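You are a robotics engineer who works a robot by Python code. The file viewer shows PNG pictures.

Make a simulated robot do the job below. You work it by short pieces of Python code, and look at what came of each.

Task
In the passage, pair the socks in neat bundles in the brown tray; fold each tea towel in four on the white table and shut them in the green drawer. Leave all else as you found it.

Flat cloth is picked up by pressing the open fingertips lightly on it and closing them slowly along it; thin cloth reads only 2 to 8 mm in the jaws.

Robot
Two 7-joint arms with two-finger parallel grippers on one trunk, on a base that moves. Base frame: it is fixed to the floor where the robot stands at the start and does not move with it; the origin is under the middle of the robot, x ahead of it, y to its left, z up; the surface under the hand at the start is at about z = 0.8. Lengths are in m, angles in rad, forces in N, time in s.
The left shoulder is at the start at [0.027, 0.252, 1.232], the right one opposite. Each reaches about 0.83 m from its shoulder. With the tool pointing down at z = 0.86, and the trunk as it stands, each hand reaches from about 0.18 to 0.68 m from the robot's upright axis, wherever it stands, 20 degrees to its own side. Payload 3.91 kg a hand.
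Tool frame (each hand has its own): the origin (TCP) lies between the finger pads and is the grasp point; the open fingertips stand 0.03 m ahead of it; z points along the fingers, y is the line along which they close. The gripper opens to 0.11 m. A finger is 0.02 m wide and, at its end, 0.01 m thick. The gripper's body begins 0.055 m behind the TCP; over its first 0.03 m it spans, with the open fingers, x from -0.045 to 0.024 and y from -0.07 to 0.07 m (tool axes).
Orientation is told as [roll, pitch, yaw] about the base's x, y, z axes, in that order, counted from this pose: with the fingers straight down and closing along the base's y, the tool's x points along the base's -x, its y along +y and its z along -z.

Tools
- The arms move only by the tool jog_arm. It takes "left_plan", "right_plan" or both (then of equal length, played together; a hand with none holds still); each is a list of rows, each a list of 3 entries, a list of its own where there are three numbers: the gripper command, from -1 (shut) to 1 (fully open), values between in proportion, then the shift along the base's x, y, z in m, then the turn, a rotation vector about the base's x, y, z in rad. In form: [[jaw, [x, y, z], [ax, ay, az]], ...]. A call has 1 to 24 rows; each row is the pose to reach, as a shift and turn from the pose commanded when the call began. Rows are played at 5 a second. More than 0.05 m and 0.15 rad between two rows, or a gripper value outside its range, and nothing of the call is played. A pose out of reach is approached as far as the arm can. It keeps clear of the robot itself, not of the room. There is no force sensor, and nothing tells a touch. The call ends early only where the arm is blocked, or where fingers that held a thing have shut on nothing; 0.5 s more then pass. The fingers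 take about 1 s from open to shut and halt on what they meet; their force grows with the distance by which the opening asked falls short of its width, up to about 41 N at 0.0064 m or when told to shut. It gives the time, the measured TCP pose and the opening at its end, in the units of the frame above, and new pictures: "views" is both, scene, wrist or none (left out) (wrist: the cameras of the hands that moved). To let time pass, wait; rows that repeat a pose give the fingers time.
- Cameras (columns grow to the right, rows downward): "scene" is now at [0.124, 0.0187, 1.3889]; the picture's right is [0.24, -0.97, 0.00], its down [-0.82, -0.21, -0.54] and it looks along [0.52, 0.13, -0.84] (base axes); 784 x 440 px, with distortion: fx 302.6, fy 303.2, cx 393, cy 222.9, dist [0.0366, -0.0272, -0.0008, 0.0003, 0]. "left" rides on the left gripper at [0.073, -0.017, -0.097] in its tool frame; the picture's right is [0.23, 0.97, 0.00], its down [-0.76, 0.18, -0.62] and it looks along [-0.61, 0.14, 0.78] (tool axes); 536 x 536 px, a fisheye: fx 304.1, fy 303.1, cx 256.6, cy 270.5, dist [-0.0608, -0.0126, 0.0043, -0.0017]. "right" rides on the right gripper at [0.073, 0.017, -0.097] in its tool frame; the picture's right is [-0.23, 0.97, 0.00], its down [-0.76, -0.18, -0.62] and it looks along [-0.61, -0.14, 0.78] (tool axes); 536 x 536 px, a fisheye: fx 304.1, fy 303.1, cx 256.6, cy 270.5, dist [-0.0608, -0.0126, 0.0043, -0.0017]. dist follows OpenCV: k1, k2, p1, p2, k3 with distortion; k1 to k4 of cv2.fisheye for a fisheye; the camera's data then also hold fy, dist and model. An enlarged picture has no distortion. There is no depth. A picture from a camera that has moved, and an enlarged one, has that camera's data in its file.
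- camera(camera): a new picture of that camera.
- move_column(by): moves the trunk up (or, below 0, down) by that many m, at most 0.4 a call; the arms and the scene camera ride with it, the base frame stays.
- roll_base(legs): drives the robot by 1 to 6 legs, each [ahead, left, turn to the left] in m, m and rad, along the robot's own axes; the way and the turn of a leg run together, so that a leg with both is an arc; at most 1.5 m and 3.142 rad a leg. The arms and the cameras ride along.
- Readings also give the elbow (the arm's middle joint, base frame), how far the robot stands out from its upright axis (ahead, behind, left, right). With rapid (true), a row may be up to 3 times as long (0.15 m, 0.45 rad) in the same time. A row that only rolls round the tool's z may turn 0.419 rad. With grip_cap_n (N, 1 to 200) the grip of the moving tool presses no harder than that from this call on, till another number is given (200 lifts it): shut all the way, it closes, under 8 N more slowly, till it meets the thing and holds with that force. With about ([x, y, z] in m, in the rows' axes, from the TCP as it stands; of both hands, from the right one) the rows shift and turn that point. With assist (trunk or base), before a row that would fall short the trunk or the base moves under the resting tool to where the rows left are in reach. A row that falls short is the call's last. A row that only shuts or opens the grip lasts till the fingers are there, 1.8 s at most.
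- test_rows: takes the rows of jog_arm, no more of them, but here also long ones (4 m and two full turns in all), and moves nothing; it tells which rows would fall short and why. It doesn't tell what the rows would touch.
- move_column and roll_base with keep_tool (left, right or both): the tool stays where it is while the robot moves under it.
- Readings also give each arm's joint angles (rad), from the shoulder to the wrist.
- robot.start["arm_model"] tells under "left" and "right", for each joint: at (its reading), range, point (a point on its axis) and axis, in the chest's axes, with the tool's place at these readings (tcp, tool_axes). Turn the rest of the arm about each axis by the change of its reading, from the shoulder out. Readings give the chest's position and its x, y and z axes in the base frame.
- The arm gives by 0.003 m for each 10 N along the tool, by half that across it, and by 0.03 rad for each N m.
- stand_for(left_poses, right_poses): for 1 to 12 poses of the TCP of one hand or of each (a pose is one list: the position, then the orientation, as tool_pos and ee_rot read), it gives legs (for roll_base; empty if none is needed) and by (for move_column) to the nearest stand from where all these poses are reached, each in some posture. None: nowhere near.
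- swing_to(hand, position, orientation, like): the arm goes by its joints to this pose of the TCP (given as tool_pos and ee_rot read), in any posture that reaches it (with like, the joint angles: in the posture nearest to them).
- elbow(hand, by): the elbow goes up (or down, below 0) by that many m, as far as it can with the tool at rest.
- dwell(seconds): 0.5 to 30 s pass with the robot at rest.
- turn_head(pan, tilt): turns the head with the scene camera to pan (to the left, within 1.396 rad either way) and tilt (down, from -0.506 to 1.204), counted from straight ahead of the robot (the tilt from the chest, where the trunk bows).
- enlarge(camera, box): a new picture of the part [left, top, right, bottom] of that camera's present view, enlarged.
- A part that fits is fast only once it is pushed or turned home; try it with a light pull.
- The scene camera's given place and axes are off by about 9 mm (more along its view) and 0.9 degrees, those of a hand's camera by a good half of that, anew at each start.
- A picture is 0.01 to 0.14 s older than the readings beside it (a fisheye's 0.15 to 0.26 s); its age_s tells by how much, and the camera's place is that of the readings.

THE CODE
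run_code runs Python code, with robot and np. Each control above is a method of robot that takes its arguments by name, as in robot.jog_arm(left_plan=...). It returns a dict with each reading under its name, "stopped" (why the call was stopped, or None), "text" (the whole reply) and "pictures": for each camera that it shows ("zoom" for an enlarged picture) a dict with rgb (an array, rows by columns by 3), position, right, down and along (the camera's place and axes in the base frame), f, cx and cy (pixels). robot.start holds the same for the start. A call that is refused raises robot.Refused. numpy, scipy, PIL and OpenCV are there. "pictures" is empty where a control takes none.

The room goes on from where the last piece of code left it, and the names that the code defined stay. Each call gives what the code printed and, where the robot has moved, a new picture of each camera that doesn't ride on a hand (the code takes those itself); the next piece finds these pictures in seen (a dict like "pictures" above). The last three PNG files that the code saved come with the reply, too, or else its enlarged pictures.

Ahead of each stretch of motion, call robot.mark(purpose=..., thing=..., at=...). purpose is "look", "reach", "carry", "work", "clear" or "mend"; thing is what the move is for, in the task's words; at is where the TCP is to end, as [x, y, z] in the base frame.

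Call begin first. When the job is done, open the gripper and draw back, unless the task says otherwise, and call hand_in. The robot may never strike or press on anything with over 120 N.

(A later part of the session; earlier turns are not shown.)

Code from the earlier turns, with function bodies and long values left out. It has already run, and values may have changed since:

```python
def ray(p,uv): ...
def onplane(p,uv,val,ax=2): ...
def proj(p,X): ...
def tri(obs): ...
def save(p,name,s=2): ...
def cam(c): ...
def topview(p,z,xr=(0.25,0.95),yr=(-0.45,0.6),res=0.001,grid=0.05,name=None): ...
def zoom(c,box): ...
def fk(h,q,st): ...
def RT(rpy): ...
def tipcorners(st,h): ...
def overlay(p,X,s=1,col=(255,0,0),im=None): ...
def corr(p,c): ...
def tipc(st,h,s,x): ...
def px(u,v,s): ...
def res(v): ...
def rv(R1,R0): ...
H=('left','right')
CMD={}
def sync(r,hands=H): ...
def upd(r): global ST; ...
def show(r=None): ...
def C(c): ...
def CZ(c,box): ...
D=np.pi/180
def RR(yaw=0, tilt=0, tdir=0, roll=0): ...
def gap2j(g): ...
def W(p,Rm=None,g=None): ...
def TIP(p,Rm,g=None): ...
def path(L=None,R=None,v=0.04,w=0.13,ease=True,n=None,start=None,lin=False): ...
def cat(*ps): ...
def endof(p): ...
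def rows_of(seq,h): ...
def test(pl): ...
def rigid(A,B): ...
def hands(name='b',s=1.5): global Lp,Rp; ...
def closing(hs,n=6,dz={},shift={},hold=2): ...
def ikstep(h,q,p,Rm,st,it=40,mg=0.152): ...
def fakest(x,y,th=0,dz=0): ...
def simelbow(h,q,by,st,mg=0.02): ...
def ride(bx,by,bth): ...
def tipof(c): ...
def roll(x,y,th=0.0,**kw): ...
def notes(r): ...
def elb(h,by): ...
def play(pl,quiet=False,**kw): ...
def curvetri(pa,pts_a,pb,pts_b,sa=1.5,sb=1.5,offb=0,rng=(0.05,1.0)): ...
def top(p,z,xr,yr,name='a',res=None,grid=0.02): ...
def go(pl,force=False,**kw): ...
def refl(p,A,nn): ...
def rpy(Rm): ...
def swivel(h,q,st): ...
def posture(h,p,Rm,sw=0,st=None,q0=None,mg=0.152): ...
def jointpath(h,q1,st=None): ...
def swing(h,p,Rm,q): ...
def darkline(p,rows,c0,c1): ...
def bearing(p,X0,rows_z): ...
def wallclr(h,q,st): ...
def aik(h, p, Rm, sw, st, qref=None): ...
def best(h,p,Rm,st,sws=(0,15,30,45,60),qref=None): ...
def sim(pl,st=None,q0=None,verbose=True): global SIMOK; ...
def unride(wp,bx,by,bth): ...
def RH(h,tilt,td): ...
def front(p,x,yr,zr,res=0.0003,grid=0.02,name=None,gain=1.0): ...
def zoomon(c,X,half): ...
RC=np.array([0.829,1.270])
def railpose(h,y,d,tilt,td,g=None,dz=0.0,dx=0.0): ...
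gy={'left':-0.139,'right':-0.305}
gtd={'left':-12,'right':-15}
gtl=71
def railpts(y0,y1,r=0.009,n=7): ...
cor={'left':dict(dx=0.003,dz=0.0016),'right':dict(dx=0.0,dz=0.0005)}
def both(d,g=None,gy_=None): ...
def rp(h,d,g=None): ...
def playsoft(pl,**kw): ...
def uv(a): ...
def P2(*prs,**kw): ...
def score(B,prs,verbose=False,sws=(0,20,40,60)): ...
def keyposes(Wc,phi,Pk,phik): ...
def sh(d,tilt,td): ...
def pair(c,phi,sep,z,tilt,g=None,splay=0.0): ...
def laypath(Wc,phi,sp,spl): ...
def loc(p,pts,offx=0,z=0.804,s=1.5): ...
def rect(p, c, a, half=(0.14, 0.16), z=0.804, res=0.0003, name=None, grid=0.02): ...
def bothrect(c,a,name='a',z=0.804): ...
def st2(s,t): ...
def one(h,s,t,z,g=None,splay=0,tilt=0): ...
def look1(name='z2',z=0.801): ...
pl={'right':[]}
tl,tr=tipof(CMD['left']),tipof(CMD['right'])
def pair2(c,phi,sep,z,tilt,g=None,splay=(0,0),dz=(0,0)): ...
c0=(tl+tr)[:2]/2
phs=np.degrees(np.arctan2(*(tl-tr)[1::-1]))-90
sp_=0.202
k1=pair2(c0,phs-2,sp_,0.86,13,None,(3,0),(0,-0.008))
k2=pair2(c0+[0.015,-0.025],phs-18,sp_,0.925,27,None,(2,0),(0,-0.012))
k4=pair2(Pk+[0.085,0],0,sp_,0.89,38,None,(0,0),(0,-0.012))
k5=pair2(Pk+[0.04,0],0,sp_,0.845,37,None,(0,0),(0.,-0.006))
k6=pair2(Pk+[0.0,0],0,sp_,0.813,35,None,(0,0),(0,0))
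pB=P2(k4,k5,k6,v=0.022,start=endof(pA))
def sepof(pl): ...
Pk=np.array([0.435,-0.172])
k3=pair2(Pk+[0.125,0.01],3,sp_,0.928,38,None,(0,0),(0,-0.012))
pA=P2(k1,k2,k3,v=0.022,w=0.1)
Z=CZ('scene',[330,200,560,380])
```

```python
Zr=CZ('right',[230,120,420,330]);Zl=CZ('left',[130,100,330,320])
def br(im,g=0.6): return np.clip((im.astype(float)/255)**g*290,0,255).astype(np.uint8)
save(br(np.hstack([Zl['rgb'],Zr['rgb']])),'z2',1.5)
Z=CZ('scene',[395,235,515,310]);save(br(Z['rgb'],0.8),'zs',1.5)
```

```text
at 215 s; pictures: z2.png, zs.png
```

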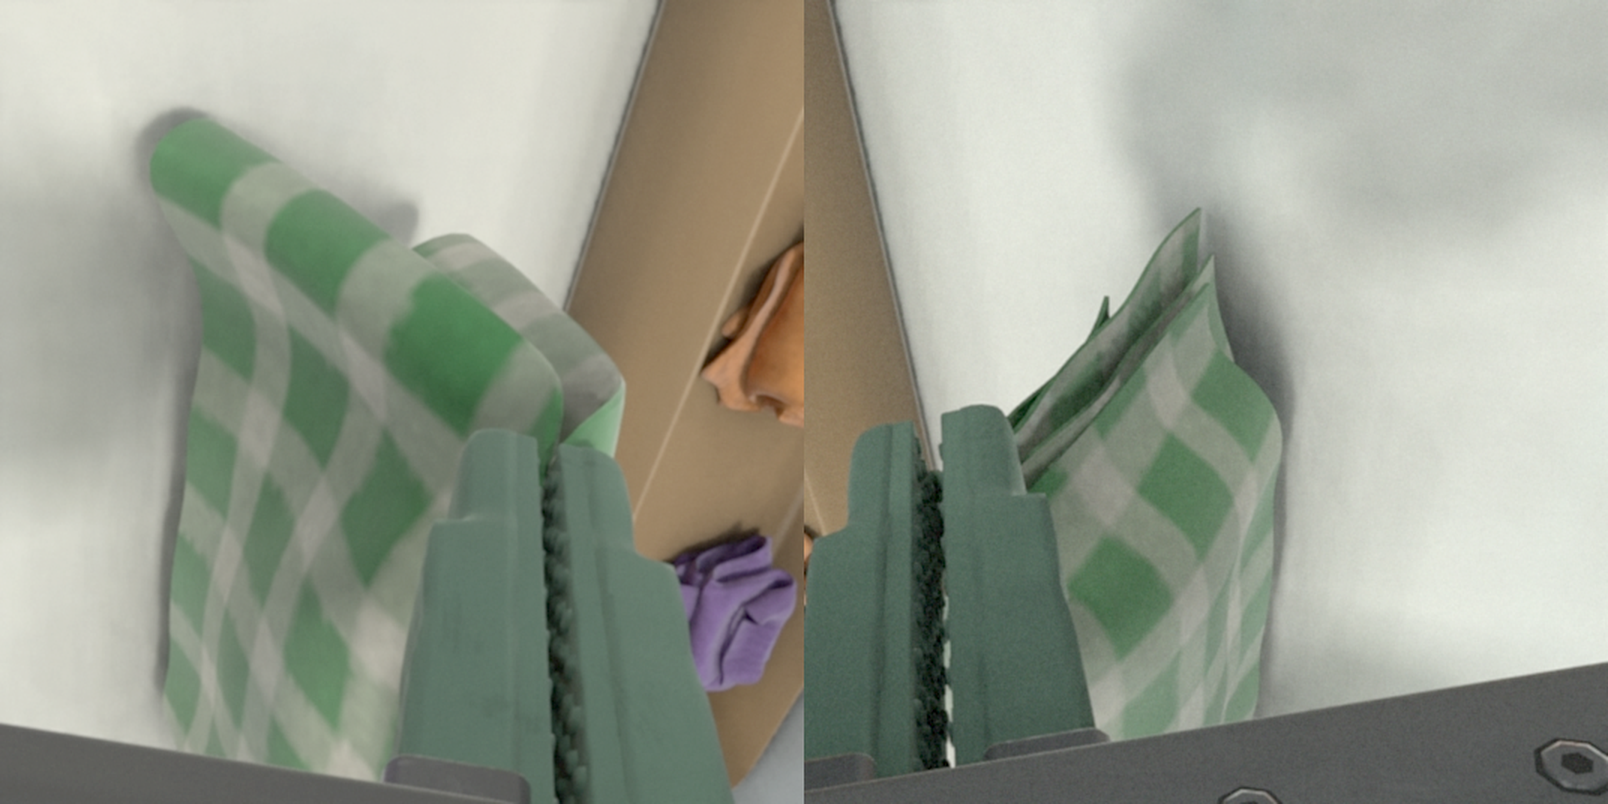

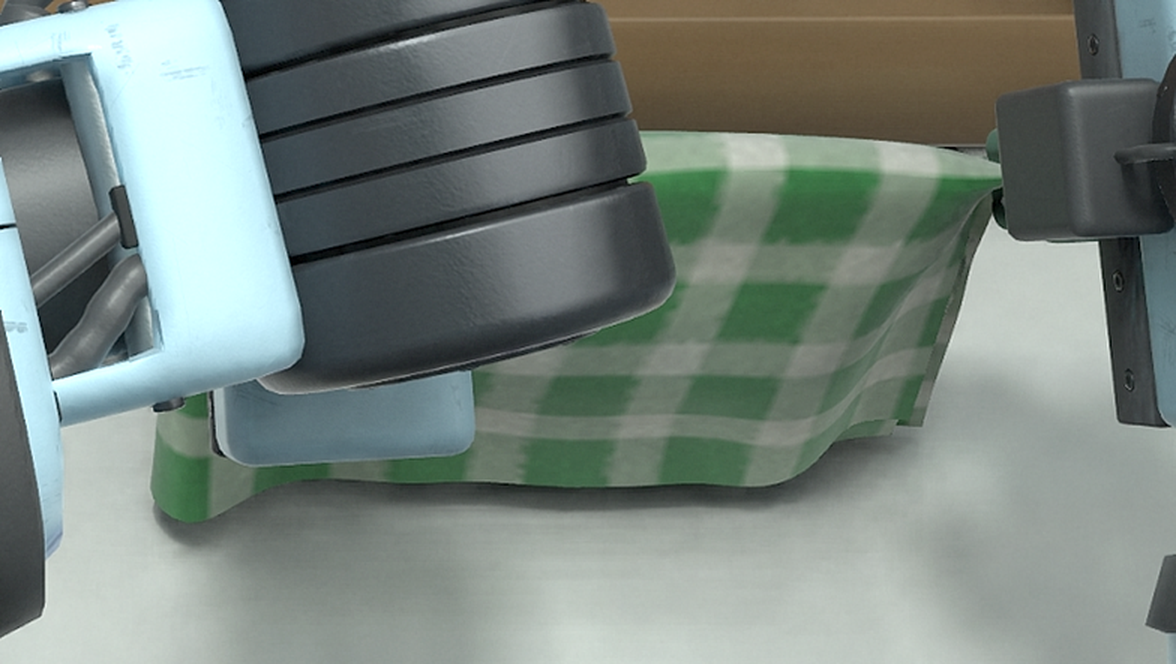

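```python
Pk=np.array([0.425,-0.172])
k4=pair2(Pk+[0.10,0.003],1,sp_,0.895,38,None,(0,0),(0,-0.012))
k5=pair2(Pk+[0.05,0],0,sp_,0.846,38,None,(0,0),(0.,-0.007))
k6=pair2(Pk+[0.0,0],0,sp_,0.812,38,None,(0,0),(0,0))
pB=P2(k4,k5,k6,v=0.018)
robot.mark(purpose='work',thing='green tea towel',at=[float(x) for x in k6['right'][0]])
go(pB)
hands('h')
Z=CZ('scene',[330,250,560,420]);save(Z,'zs',1.3)
```

```text
sim left n 12 wall clr 0.229 @ 11 elb y 0.225 0.234 zmin 1.026 maxerr 0.0001 q2min 0.04 q [ 0.93  0.07 -1.61  1.59  0.14 -1.52  0.04]
 sim right n 12 wall clr 0.018 @ 6 elb y -0.235 -0.225 zmin 0.927 maxerr 0.0001 q2min -0.12 q [-0.07 -0.12  0.11  2.07  0.01 -1.2  -1.75]
t 217.6 stopped None base [0.0229, -0.0123, -0.007] out [0.41, 0.28, 0.32, 0.36] chest [0.0079, -0.0106, 1.2609]
  left [0.4069, -0.0711, 0.835] [0.665, -0.004, -1.573] gap 0.002 elb [0.2669, 0.235, 1.025] q [0.932, 0.072, -1.613, 1.595, 0.133, -1.515, 0.038]
  right [0.4062, -0.2727, 0.8355] [-0.663, 0.002, 1.569] gap 0.0031 elb [-0.012, -0.242, 0.927] q [-0.077, -0.07, 0.075, 2.072, 0.012, -1.197, -1.679]
   err left [ 0.0004 -0.0001 -0.0006] [-0.004 -0.002 -0.002]
   err right [-0.0003  0.0003 -0.0001] [-0.002  0.    -0.002]
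at 218 s; pictures: scene, h.png, zs.png
```

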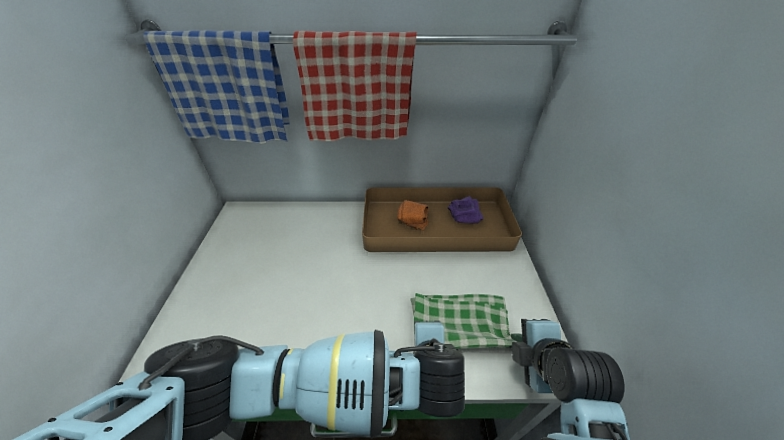

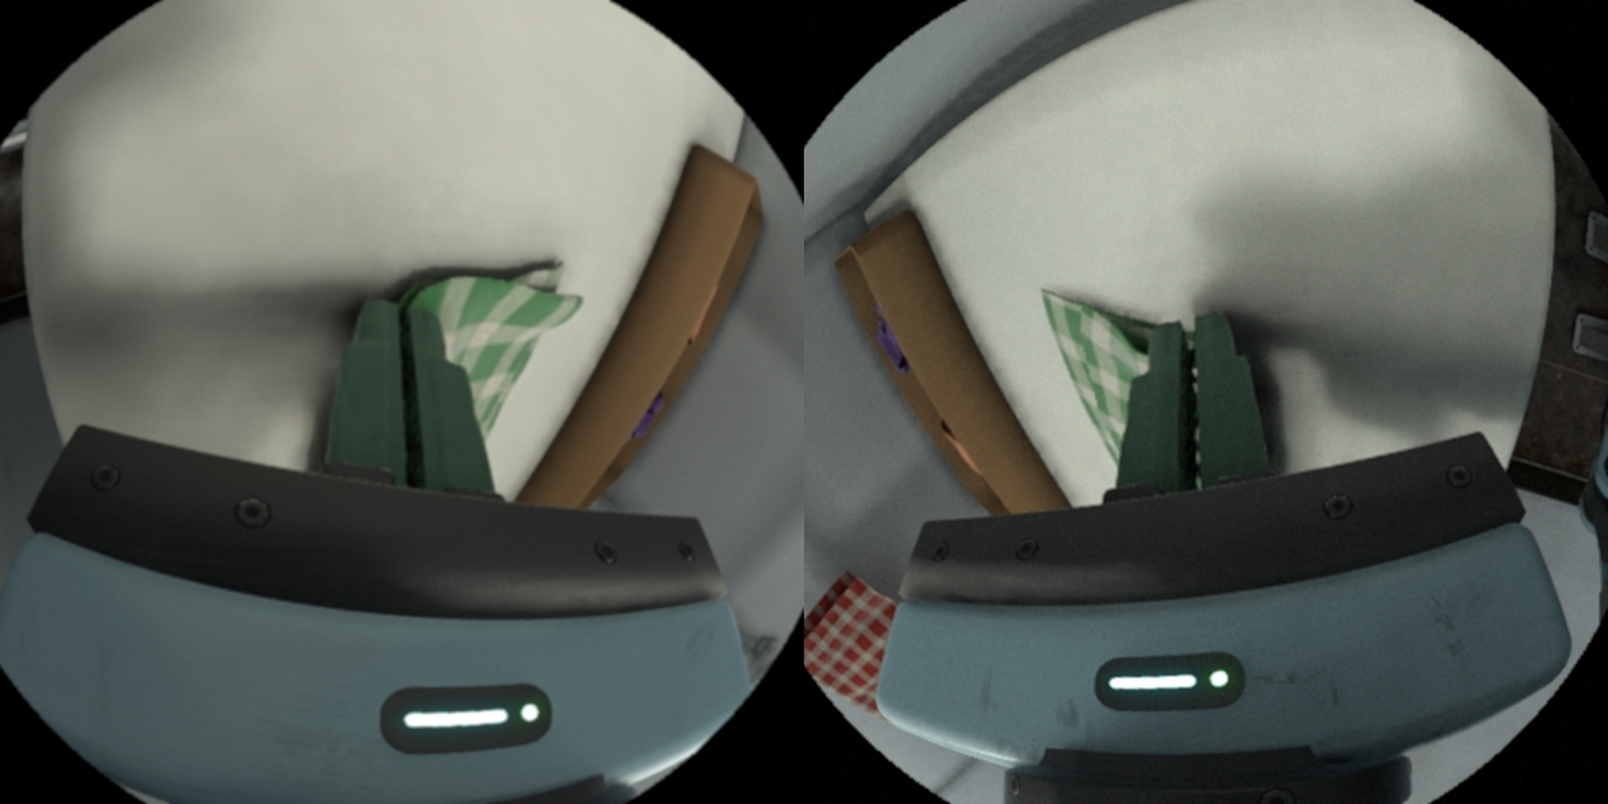

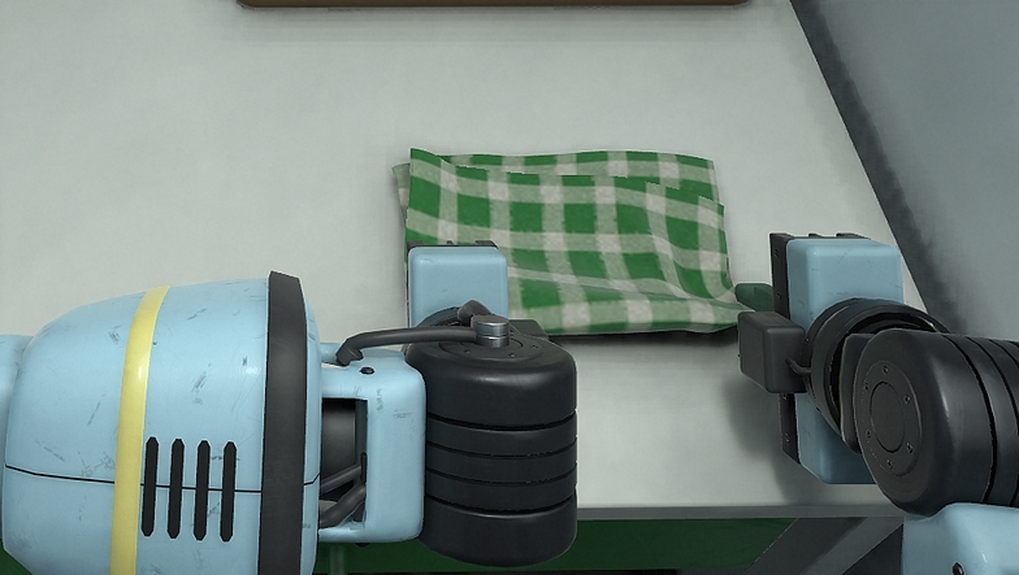

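```python
r1=pair2(Pk+[-0.002,0],0,sp_+0.004,0.817,38,0.026,(0,0),(0,0))
r2=pair2(Pk+[-0.022,0.004],0,sp_+0.022,0.842,38,0.03,(0,0),(0,0))
r3=pair2(Pk+[-0.01,0.03],0,sp_+0.03,0.93,42,0.04,(0,0),(0,0))
p1=P2(r1,n=3,ease=False);p2=P2(r2,r3,v=0.025,start=endof(p1))
robot.mark(purpose='clear',thing='green tea towel',at=[float(x) for x in r3['right'][0]])
go(cat(p1,p2))
hands('h')
Z=CZ('scene',[380,260,560,390]);save(Z,'zs',1.3)
print(gy,gtd,gtl,cor)
```

```text
sim left n 10 wall clr 0.183 @ 9 elb y 0.235 0.28 zmin 1.025 maxerr 0.0001 q2min 0.07 q [ 1.05  0.21 -1.52  2.01  0.2  -1.81  0.  ]
 sim right n 10 wall clr 0.011 @ 4 elb y -0.246 -0.232 zmin 0.926 maxerr 0.0002 q2min -0.09 q [-0.01 -0.09  0.03  2.39 -0.04 -1.51 -1.66]
t 220.1 stopped None base [0.0229, -0.0123, -0.007] out [0.42, 0.28, 0.35, 0.35] chest [0.0069, -0.0107, 1.2618]
  left [0.3953, -0.0265, 0.9522] [0.73, -0.002, -1.574] gap 0.0391 elb [0.294, 0.28, 1.0609] q [1.052, 0.209, -1.531, 2.004, 0.211, -1.796, 0.009]
  right [0.3942, -0.2584, 0.9527] [-0.73, 0.0, 1.574] gap 0.0385 elb [0.0089, -0.232, 0.927] q [-0.014, -0.094, 0.03, 2.386, -0.035, -1.515, -1.665]
   err left [ 0.0004 -0.0005 -0.0001] [-0.002  0.003 -0.003]
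   err right [-0.0007 -0.0004  0.0004] [-0.     0.003  0.003]
{'left': -0.139, 'right': -0.305} {'left': -12, 'right': -15} 71 {'left': {'dx': 0.003, 'dz': 0.0016}, 'right': {'dx': 0.0, 'dz': -0.0005}}
at 220 s; pictures: scene, h.png, zs.png
```

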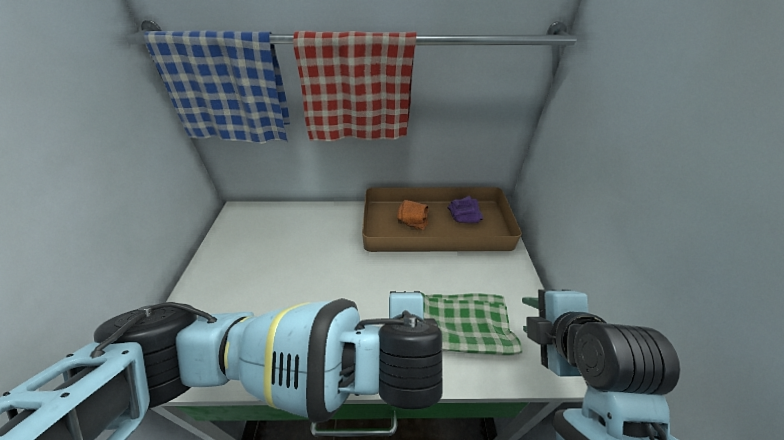

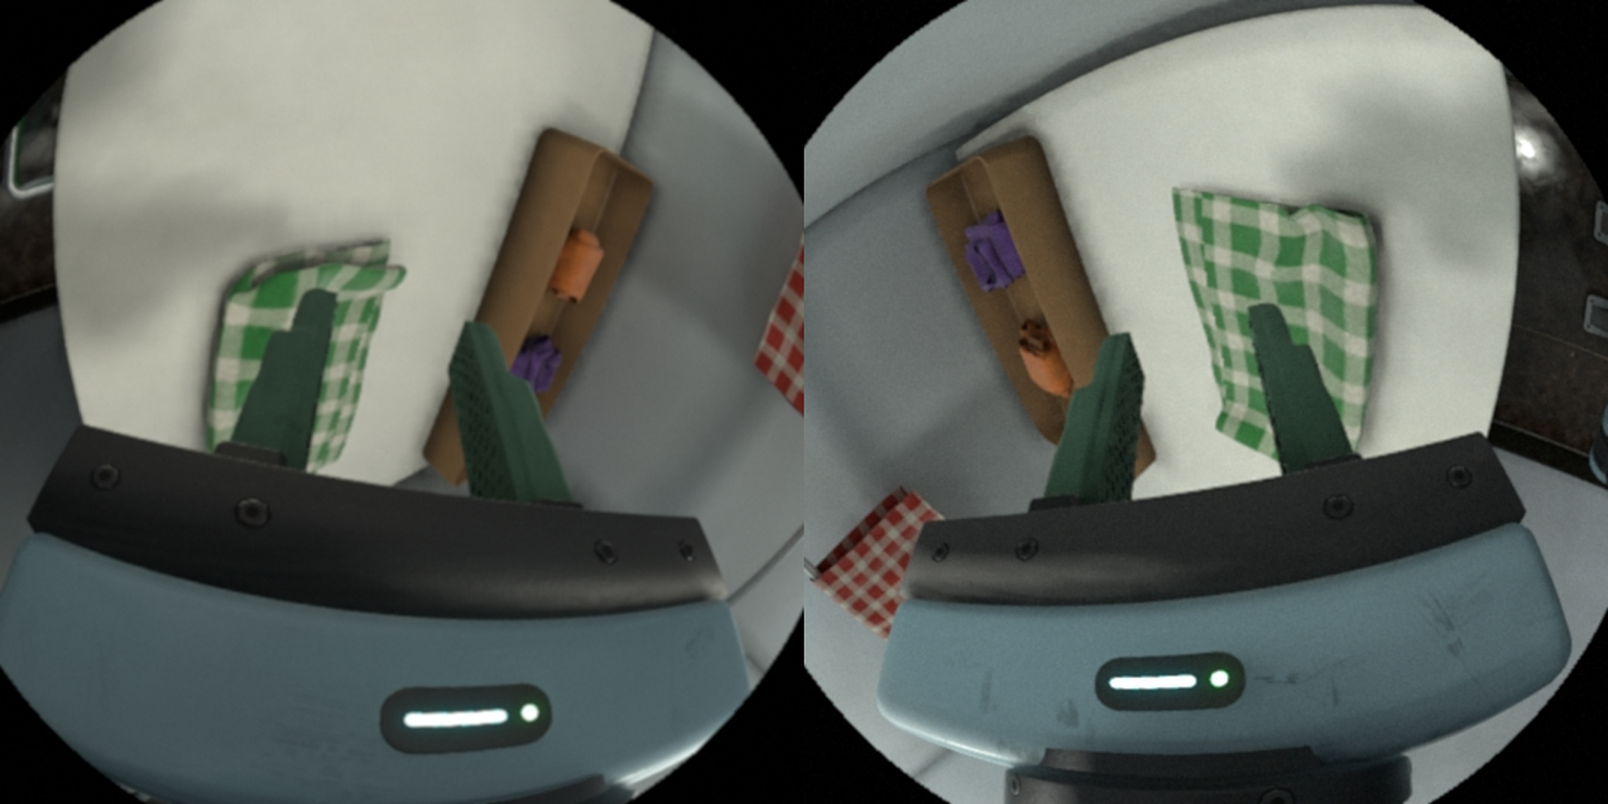

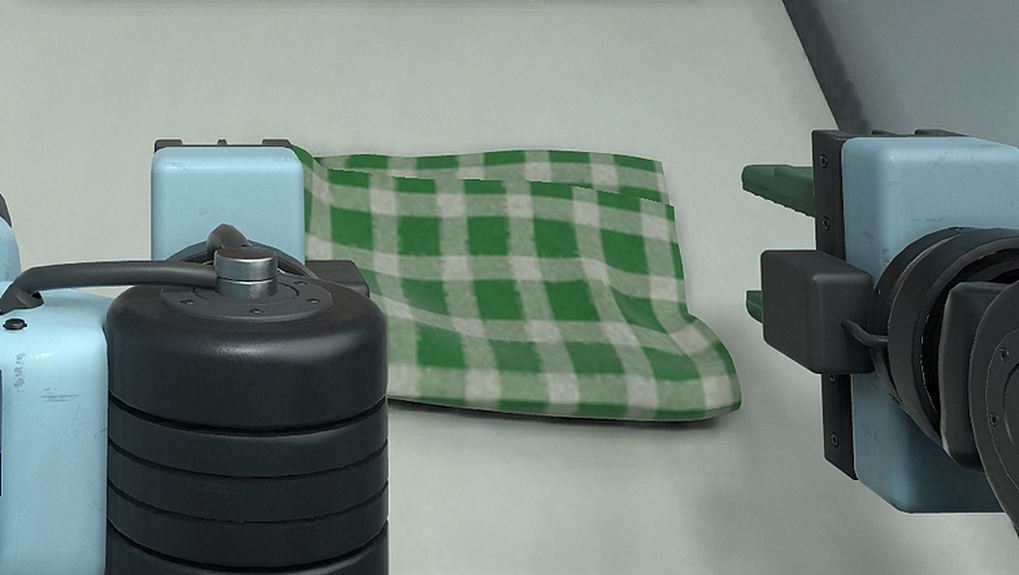

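```python
Zs=CZ('scene',[380,260,560,390]);Zr=CZ('right',[220,90,420,330]);Zl=CZ('left',[110,130,300,340])
a=top(Zs,0.805,(0.38,0.57),(-0.31,-0.03),'t1',res=0.0003)
b=top(Zr,0.805,(0.38,0.57),(-0.31,-0.03),'t2',res=0.0003)
save(br(np.hstack([Zl['rgb'],Zr['rgb']]),0.8),'z2',1.5)
```

```text
at 220 s; pictures: t1.png, t2.png, z2.png
```

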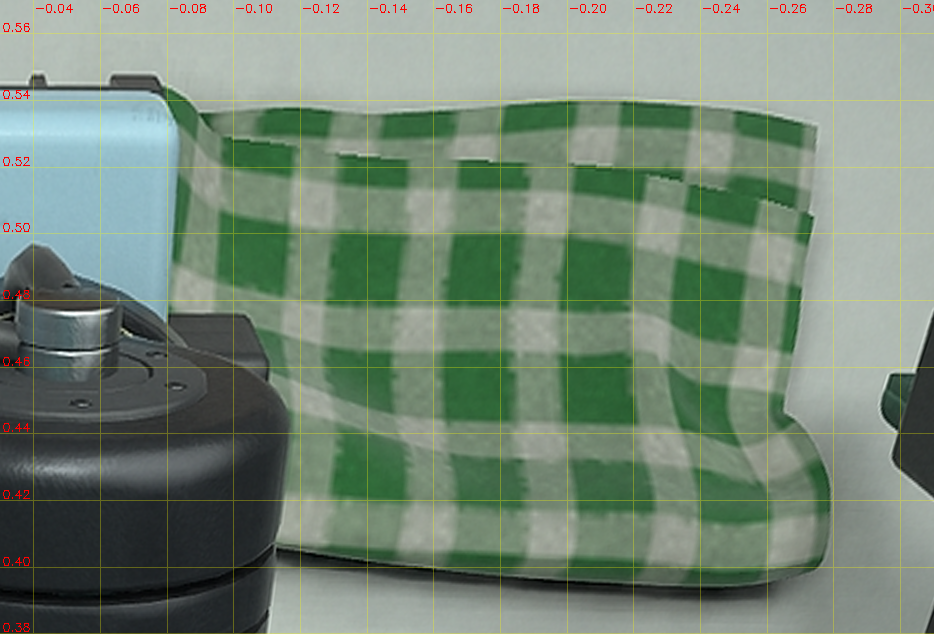

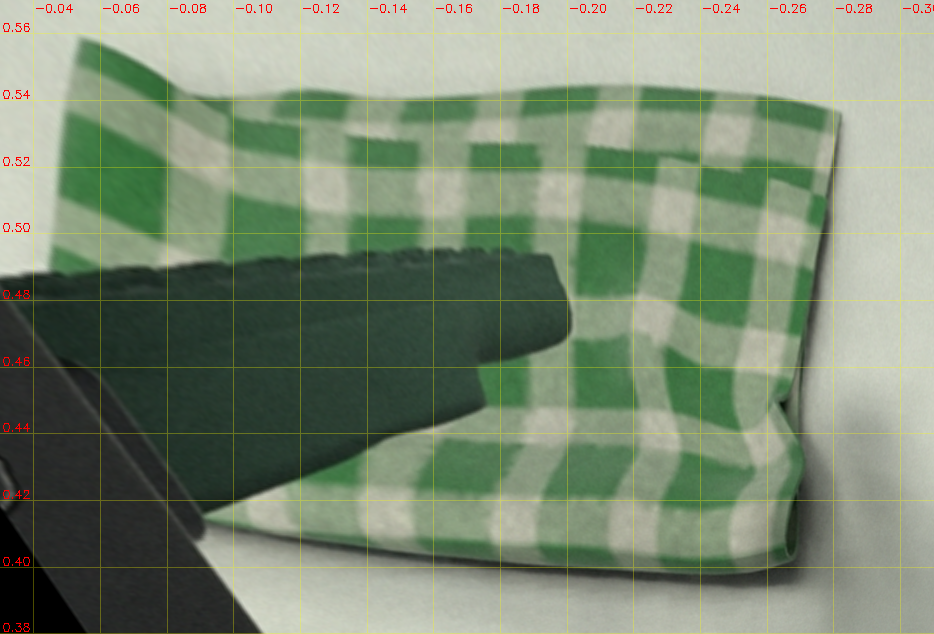

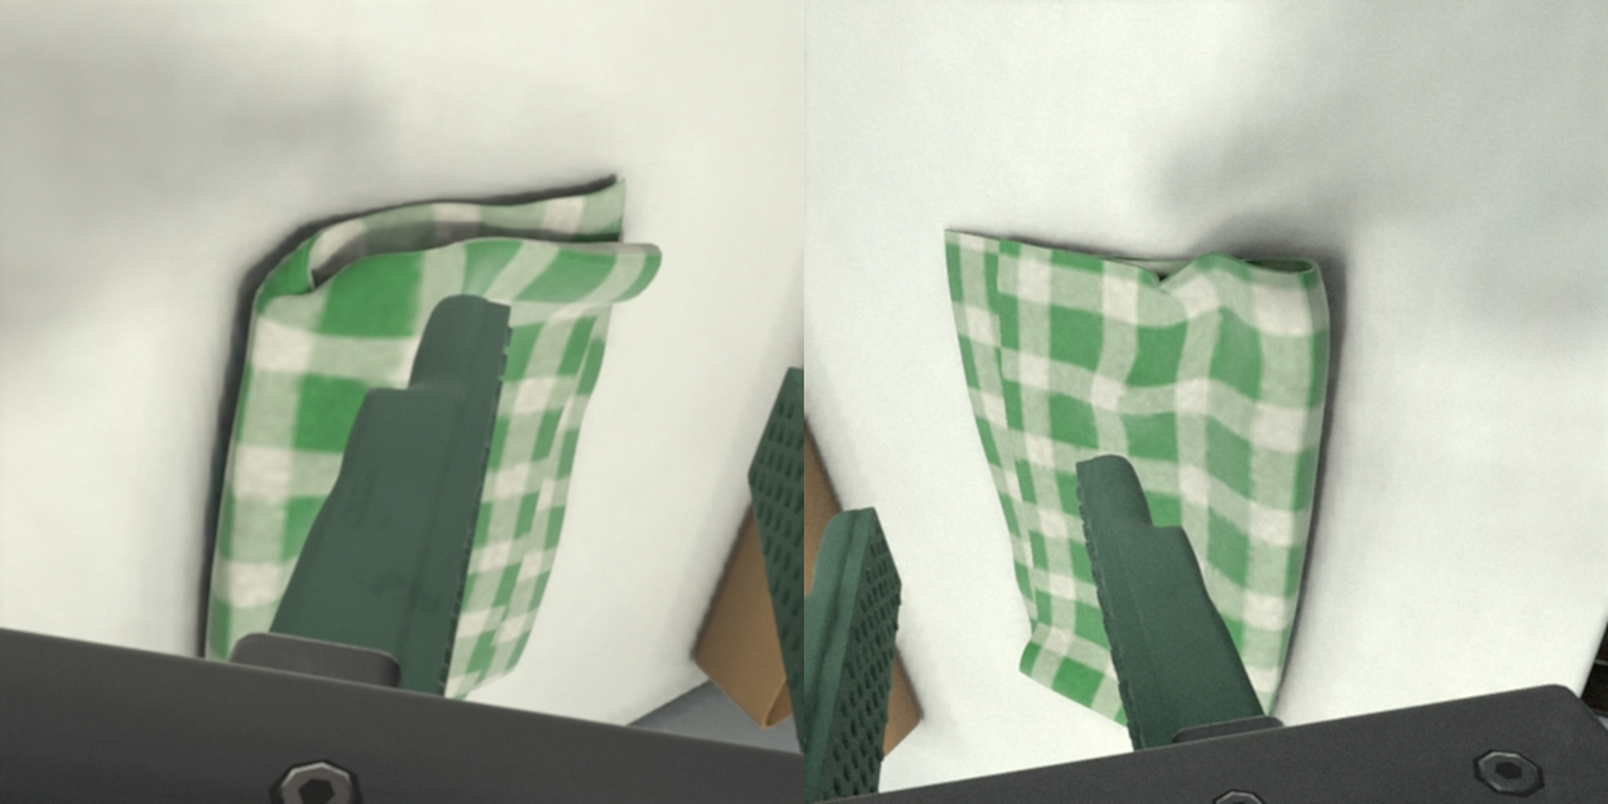

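```python
Zs=CZ('scene',[275,15,435,155])
front(Zs,0.8195,(-0.10,0.24),(1.02,1.30),name='f1',gain=1.4)
Zr=CZ('right',[0,300,120,440]);save(br(Zr['rgb']),'z2',1.5)
Zs2=CZ('scene',[385,70,435,150]);save(br(Zs2['rgb']),'z3',1.0)
```

```text
at 220 s; pictures: f1.png, z2.png, z3.png
```

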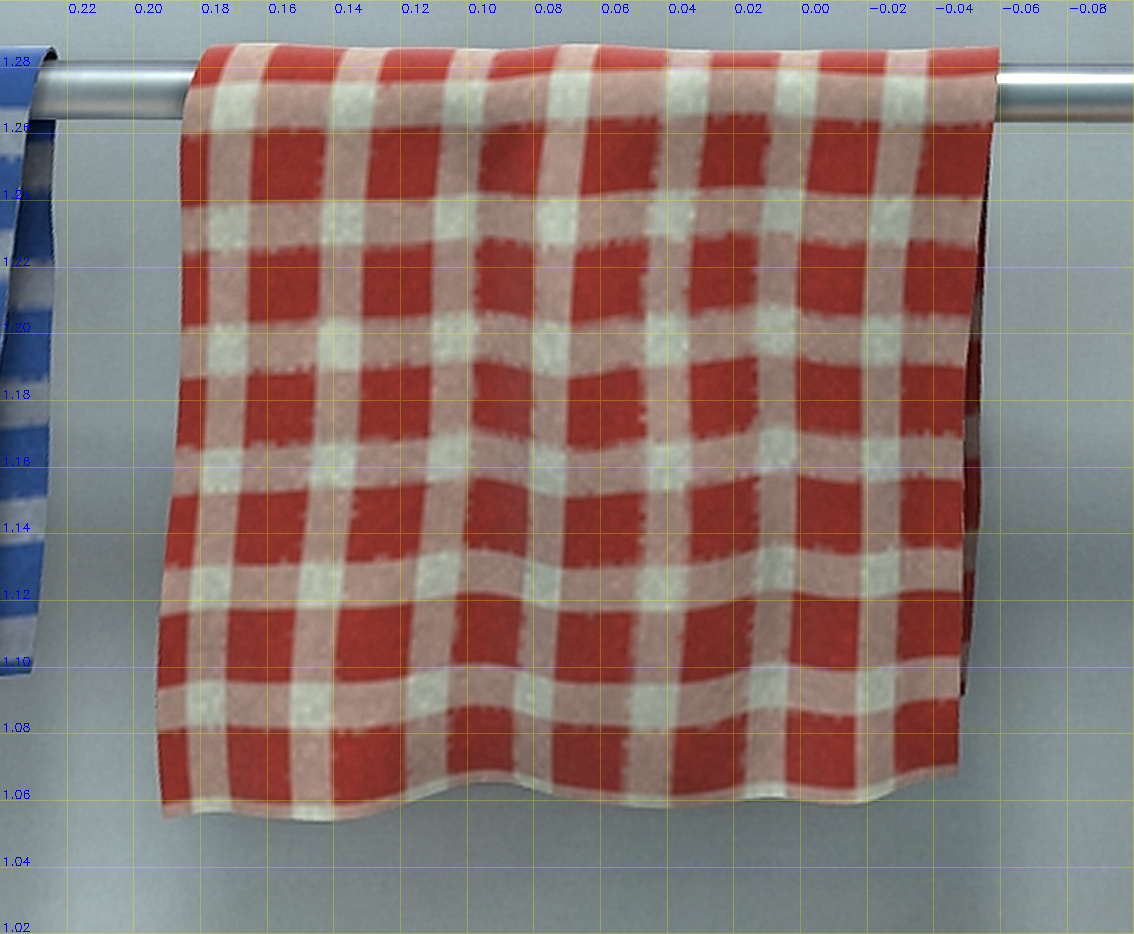

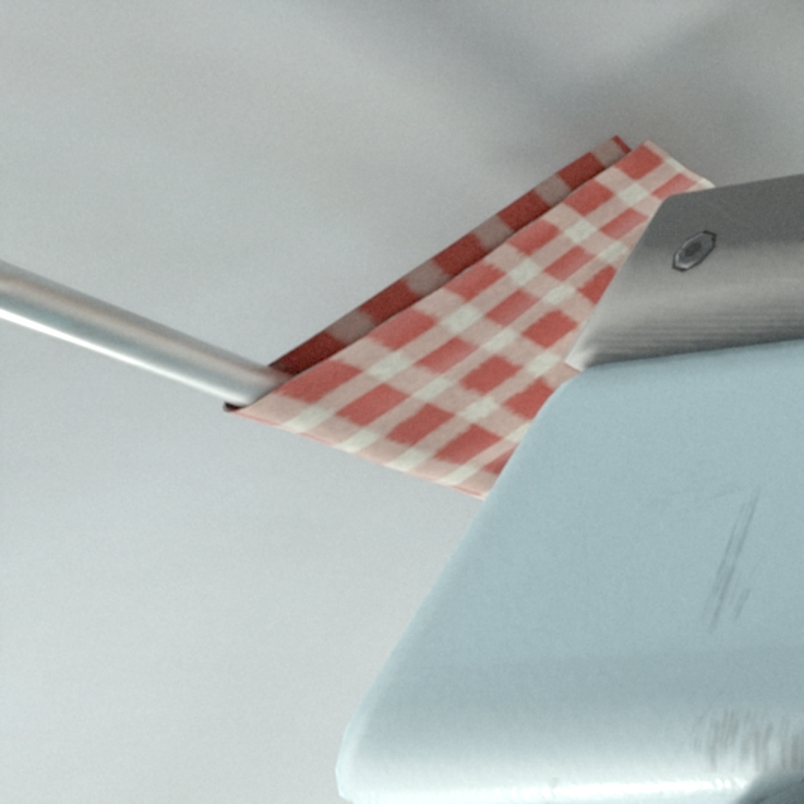

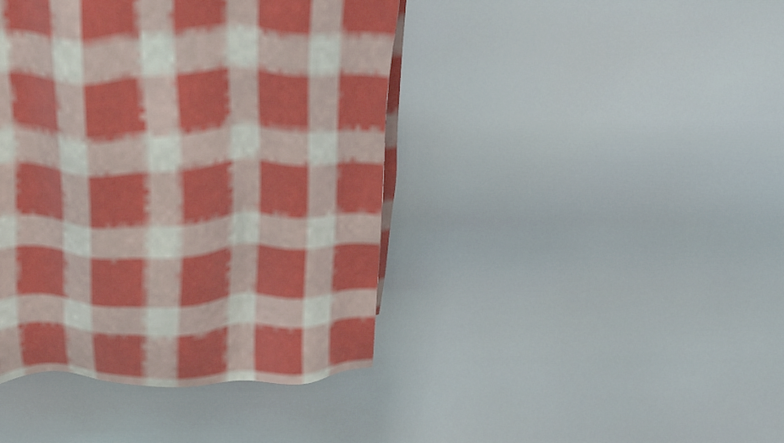

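```python
def keys2(gy_,gtd_,Wc,phi,Pk):
    Wc=np.array(Wc);Pk=np.array(Pk);p2=phi+90 if phi<0 else phi-90
    rl={h:railpose(h,gy_[h],0.02,71,gtd_[h]) for h in H}
    up={h:TIP([RC[0]-0.13,gy_[h],RC[1]+0.175],RH(h,88,gtd_[h])) for h in H}
    a,b=laypath(Wc,phi,0.168,(0,0))
    return [rl,up,a[0],b[-1],pair(Wc,p2,0.205,0.80,0),pair(Wc,p2*0.6,0.205,0.925,27),pair(Pk+[0.125,0],0,0.205,0.925,38),pair(Pk,0,0.205,0.812,38)]
gy={'left':0.148,'right':-0.018};gtd={'left':0,'right':0}
K=keys2(gy,gtd,(0.56,0.16),42,(0.425,0.075))
for B in [(0.09,0.065,0),(0.09,0.10,0),(0.06,0.09,0.0),(0.11,0.10,0.1)]:
    print(B);print(score(B,K,True))
```

```text
(0.09, 0.065, 0)
   l 1.65 20 [ 1.33 -0.11 -0.41  1.09 -0.13 -1.11 -1.1 ] r 1.81 20 [ 1.33 -0.1  -0.41  1.11 -0.12 -1.12 -1.11]
   l 1.37 20 [ 1.35 -0.14 -0.39  1.72 -0.24 -1.47 -1.21] r 1.51 20 [ 1.35 -0.13 -0.38  1.73 -0.24 -1.48 -1.22]
   l 1.5 20 [ 0.5   0.13 -0.66  1.99 -0.85 -1.78 -0.58] r 1.42 20 [ 0.77 -0.04 -0.63  1.48  0.39 -0.82 -1.59]
   l 0.93 0 [ 0.15 -0.03 -0.86  1.79 -0.75 -1.77 -0.16] r 3.3 20 [ 0.3   0.21 -0.58  1.76  0.37 -1.06 -1.7 ]
   l 1.47 20 [ 0.88  0.03 -0.44  0.92  0.32 -1.61 -2.09] r 2.17 40 [ 0.81  0.03 -1.09  1.37  0.62 -1.68  0.32]
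   l 1.08 0 [ 0.54 -0.02 -0.05  1.77  0.2  -1.76 -1.94] r 0.51 60 [ 1.11  0.09 -1.37  1.7   0.54 -1.93  0.31]
   l 2.41 20 [ 0.43  0.18 -0.62  2.04 -0.07 -1.65 -0.94] r 2.33 20 [ 0.45  0.16 -0.66  2.02 -0.09 -1.66 -0.91]
   l 2.61 0 [-0.1   0.16 -0.61  2.12 -0.38 -1.3  -0.95] r 2.75 0 [-0.07  0.16 -0.66  2.1  -0.41 -1.33 -0.9 ]
0.5055053867583847
(0.09, 0.1, 0)
   l 1.84 40 [ 1.45 -0.05 -0.73  1.01  0.03 -1.11 -0.86] r 2.46 20 [ 1.3  -0.03 -0.39  1.18 -0.06 -1.13 -1.16]
   l 2.62 40 [ 1.48 -0.01 -0.65  1.65 -0.11 -1.51 -0.93] r 2.32 20 [ 1.34 -0.05 -0.35  1.78 -0.16 -1.49 -1.23]
   l 1.18 20 [ 0.54  0.07 -0.73  1.92 -0.88 -1.83 -0.54] r 1.94 20 [ 0.73  0.02 -0.58  1.54  0.46 -0.85 -1.66]
   l 0.31 20 [ 0.41  0.04 -1.15  1.7  -0.46 -1.96  0.13] r 1.11 0 [ 0.16 -0.01 -0.24  1.79  0.35 -1.18 -2.09]
   l 1.24 20 [ 0.91 -0.02 -0.49  0.86  0.32 -1.59 -2.03] r 1.2 20 [ 0.6  -0.02 -0.77  1.46  0.32 -1.82  0.07]
   l 2.16 20 [ 0.61  0.2  -0.36  1.76  0.42 -1.66 -1.61] r 0.45 60 [ 1.09  0.19 -1.35  1.8   0.54 -1.94  0.28]
   l 2.3 20 [ 0.47  0.13 -0.7   1.99 -0.11 -1.66 -0.88] r 2.47 20 [ 0.4   0.2  -0.57  2.07 -0.05 -1.64 -0.97]
   l 2.58 0 [-0.03  0.14 -0.72  2.06 -0.43 -1.35 -0.86] r 2.42 0 [-0.14  0.16 -0.54  2.15 -0.35 -1.27 -1.  ]
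0.314652746648599
(0.06, 0.09, 0.0)
   l 0.95 40 [ 1.53 -0.09 -0.72  0.79  0.06 -0.97 -0.88] r 1.58 20 [ 1.4  -0.08 -0.39  0.95 -0.07 -1.01 -1.14]
   l 2.77 40 [ 1.5   0.01 -0.65  1.55 -0.08 -1.42 -0.92] r 2.15 20 [ 1.37 -0.06 -0.36  1.65 -0.17 -1.4  -1.21]
   l 1.64 20 [ 0.58  0.06 -0.68  1.84 -0.84 -1.76 -0.54] r 1.68 20 [ 0.81 -0.02 -0.57  1.39  0.5  -0.79 -1.71]
   l 0.72 20 [ 0.43  0.03 -1.08  1.66 -0.46 -1.9   0.07] r 3.22 20 [ 0.34  0.2  -0.49  1.68  0.45 -1.06 -1.81]
   l 0.03 0 [ 1.03 -0.16 -0.13  0.56  0.   -1.47 -2.21] r 2.28 40 [ 0.83  0.05 -1.03  1.31  0.62 -1.66  0.23]
   l 2.6 20 [ 0.68  0.19 -0.34  1.64  0.43 -1.62 -1.66] r 0.83 60 [ 1.11  0.14 -1.32  1.67  0.53 -1.88  0.22]
   l 2.4 20 [ 0.52  0.12 -0.65  1.9  -0.07 -1.61 -0.92] r 2.69 20 [ 0.47  0.17 -0.57  1.96 -0.04 -1.6  -0.98]
   l 2.12 0 [-0.    0.09 -0.63  2.02 -0.39 -1.32 -0.95] r 2.29 0 [-0.06  0.11 -0.52  2.07 -0.33 -1.28 -1.04]
0.02807509735799396
(0.11, 0.1, 0.1)
   l 1.27 40 [ 1.46 -0.15 -0.75  0.97  0.03 -1.08 -0.86] r 1.39 0 [ 1.15 -0.13 -0.08  1.43 -0.25 -1.25 -1.4 ]
   l 1.76 40 [ 1.49 -0.1  -0.67  1.63 -0.11 -1.5  -0.92] r 2.51 20 [ 1.31  0.03 -0.32  1.94 -0.18 -1.63 -1.26]
   l 1.26 20 [ 0.56  0.02 -0.82  1.91 -0.88 -1.82 -0.54] r 2.58 20 [ 0.63  0.11 -0.52  1.73  0.38 -0.92 -1.57]
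   l 0.38 20 [ 0.42  0.01 -1.24  1.69 -0.46 -1.95  0.12] r 1.35 0 [ 0.03  0.02 -0.16  1.93  0.33 -1.18 -2.06]
   l 1.06 20 [ 0.93 -0.1  -0.55  0.82  0.32 -1.57 -2.04] r 1.73 40 [ 0.7   0.22 -1.01  1.63  0.6  -1.75  0.39]
   l 2.23 20 [ 0.64  0.15 -0.45  1.74  0.42 -1.65 -1.62] r -0.06 60 [ 1.05  0.28 -1.34  1.93  0.55 -2.02  0.4 ]
   l 2.09 20 [ 0.49  0.09 -0.79  1.97 -0.1  -1.65 -0.88] r 1.08 0 [ 0.16 -0.01 -0.31  2.21 -0.25 -1.63 -1.25]
   l 2.63 0 [-0.01  0.14 -0.81  2.06 -0.43 -1.35 -0.87] r 1.85 0 [-0.25  0.23 -0.53  2.24 -0.42 -1.28 -0.88]
-0.05911567366265895
at 220 s; pictures: none, as the robot has not moved
```

```python
Bx=(0.08,0.075,0.0)
Rs=RH('right',30,0);g=0.03
def low(x,y,z):   # pose that puts the lower finger's lowest point at x,y,z
    off=(g/2+0.007)*np.array([np.cos(30*D),0,np.sin(30*D)])
    return TIP(np.array([x,y,z])+off,Rs,g)
s1=low(0.478,-0.243,0.825);s2=low(0.482,-0.243,0.8028)
Lpre=unride(railpose('left',gy['left'],-0.10,66,0,0.04,dz=-0.03),*Bx)
Lm=TIP([0.50,0.02,1.05],RH('left',55,0),0.04)
Lm2=TIP([0.52,0.025,1.075],RH('left',57,0),0.04)
p1=path(L=[Lm,Lm2],R=[s1,s2],v=0.025)
robot.mark(purpose='work',thing='green tea towel',at=[float(x) for x in low(0.505,-0.241,0.8028)[0]])
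go(p1)
Zs=CZ('scene',[380,260,560,390]);a=top(Zs,0.805,(0.38,0.57),(-0.31,-0.03),'t1',res=0.0003)
Zr=CZ('right',[120,120,420,330]);save(br(Zr['rgb'],0.8),'z2',1.5)
```

```text
sim left n 9 wall clr 0.134 @ 8 elb y 0.285 0.329 zmin 1.066 maxerr 0.0002 q2min 0.22 q [ 1.3   0.36 -1.38  2.06  0.25 -1.74 -0.14]
 sim right n 9 wall clr 0.035 @ 0 elb y -0.23 -0.228 zmin 0.927 maxerr 0.0001 q2min -0.11 q [ 0.23 -0.1   0.03  1.8  -0.08 -1.38 -1.62]
t 222.4 stopped None base [0.0229, -0.0123, -0.007] out [0.51, 0.28, 0.4, 0.33] chest [0.0059, -0.0103, 1.2615]
  left [0.4942, 0.025, 1.0914] [0.995, -0.002, -1.569] gap 0.0391 elb [0.327, 0.328, 1.1399] q [1.3, 0.354, -1.381, 2.058, 0.246, -1.74, -0.138]
  right [0.4855, -0.2432, 0.8432] [-0.526, -0.002, 1.572] gap 0.0311 elb [0.092, -0.247, 0.9321] q [0.234, -0.047, -0.019, 1.806, -0.049, -1.389, -1.567]
   err left [-0.0006  0.      0.0001] [-0.002 -0.     0.002]
   err right [-0.0006 -0.0002  0.0034] [ 0.002 -0.002  0.001]
at 222 s; pictures: scene, t1.png, z2.png
```

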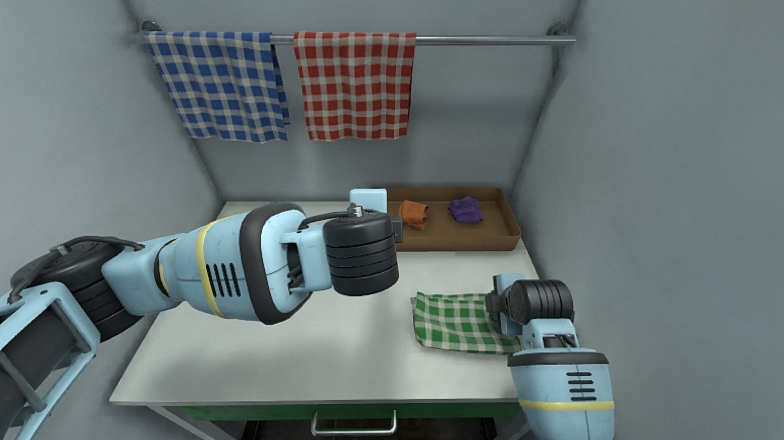

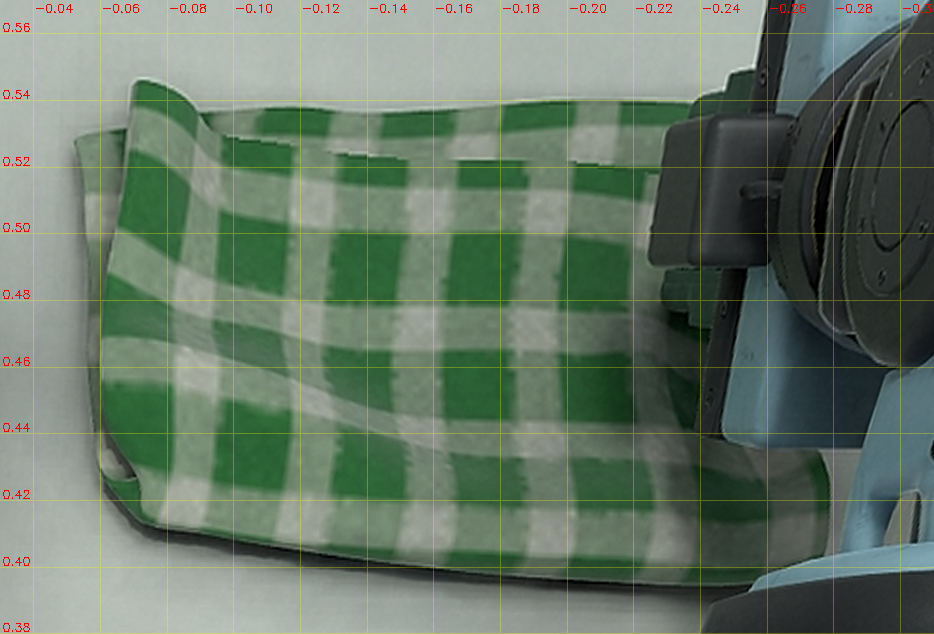

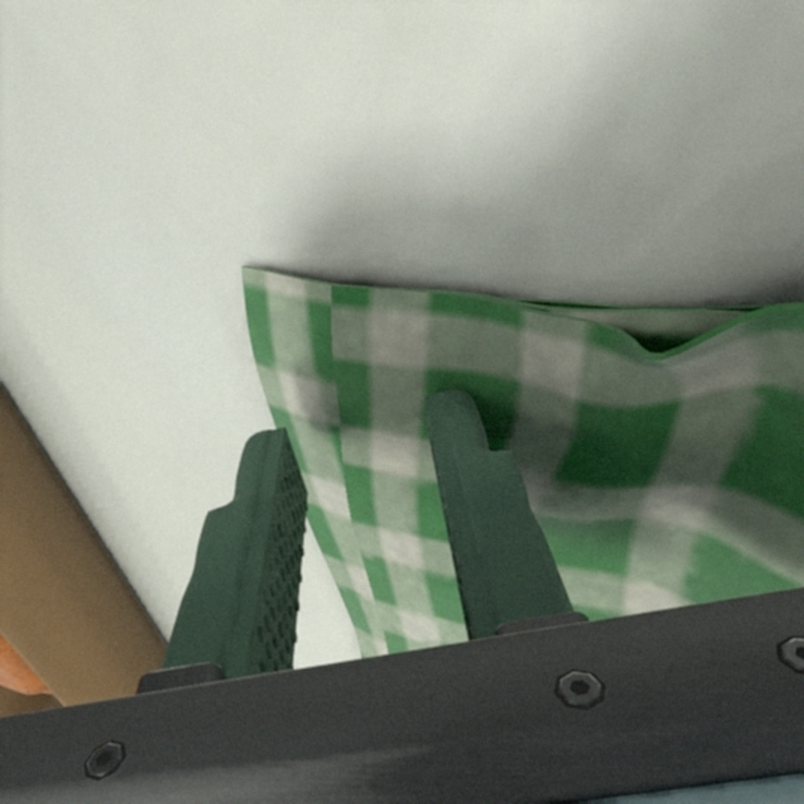

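```python
s3=low(0.484,-0.243,0.8052);s4=low(0.503,-0.2415,0.8052)
go(path(R=[s3,s4],v=0.006,lin=True))
Zr=CZ('right',[120,120,420,330]);save(br(Zr['rgb'],0.8),'z2',1.5)
Zs=CZ('scene',[380,260,560,390]);a=top(Zs,0.805,(0.38,0.57),(-0.31,-0.03),'t1',res=0.0003)
```

```text
sim right n 5 wall clr 0.048 @ 0 elb y -0.246 -0.246 zmin 0.932 maxerr 0.0 q2min -0.05 q [ 0.3  -0.05 -0.02  1.72 -0.05 -1.37 -1.56]
t 223.7 stopped None base [0.0229, -0.0123, -0.007] out [0.52, 0.28, 0.4, 0.33] chest [0.0066, -0.0105, 1.2615]
  left [0.4944, 0.0248, 1.0913] [0.995, -0.002, -1.569] gap 0.0391 elb [0.327, 0.328, 1.1399] q [1.3, 0.354, -1.381, 2.059, 0.244, -1.74, -0.138]
  right [0.5063, -0.2419, 0.8437] [-0.522, -0.002, 1.573] gap 0.0315 elb [0.112, -0.2469, 0.936] q [0.295, -0.045, -0.021, 1.733, -0.047, -1.381, -1.56]
   err right [-0.0008 -0.0004  0.0015] [0.002 0.002 0.002]
at 224 s; pictures: scene, z2.png, t1.png
```

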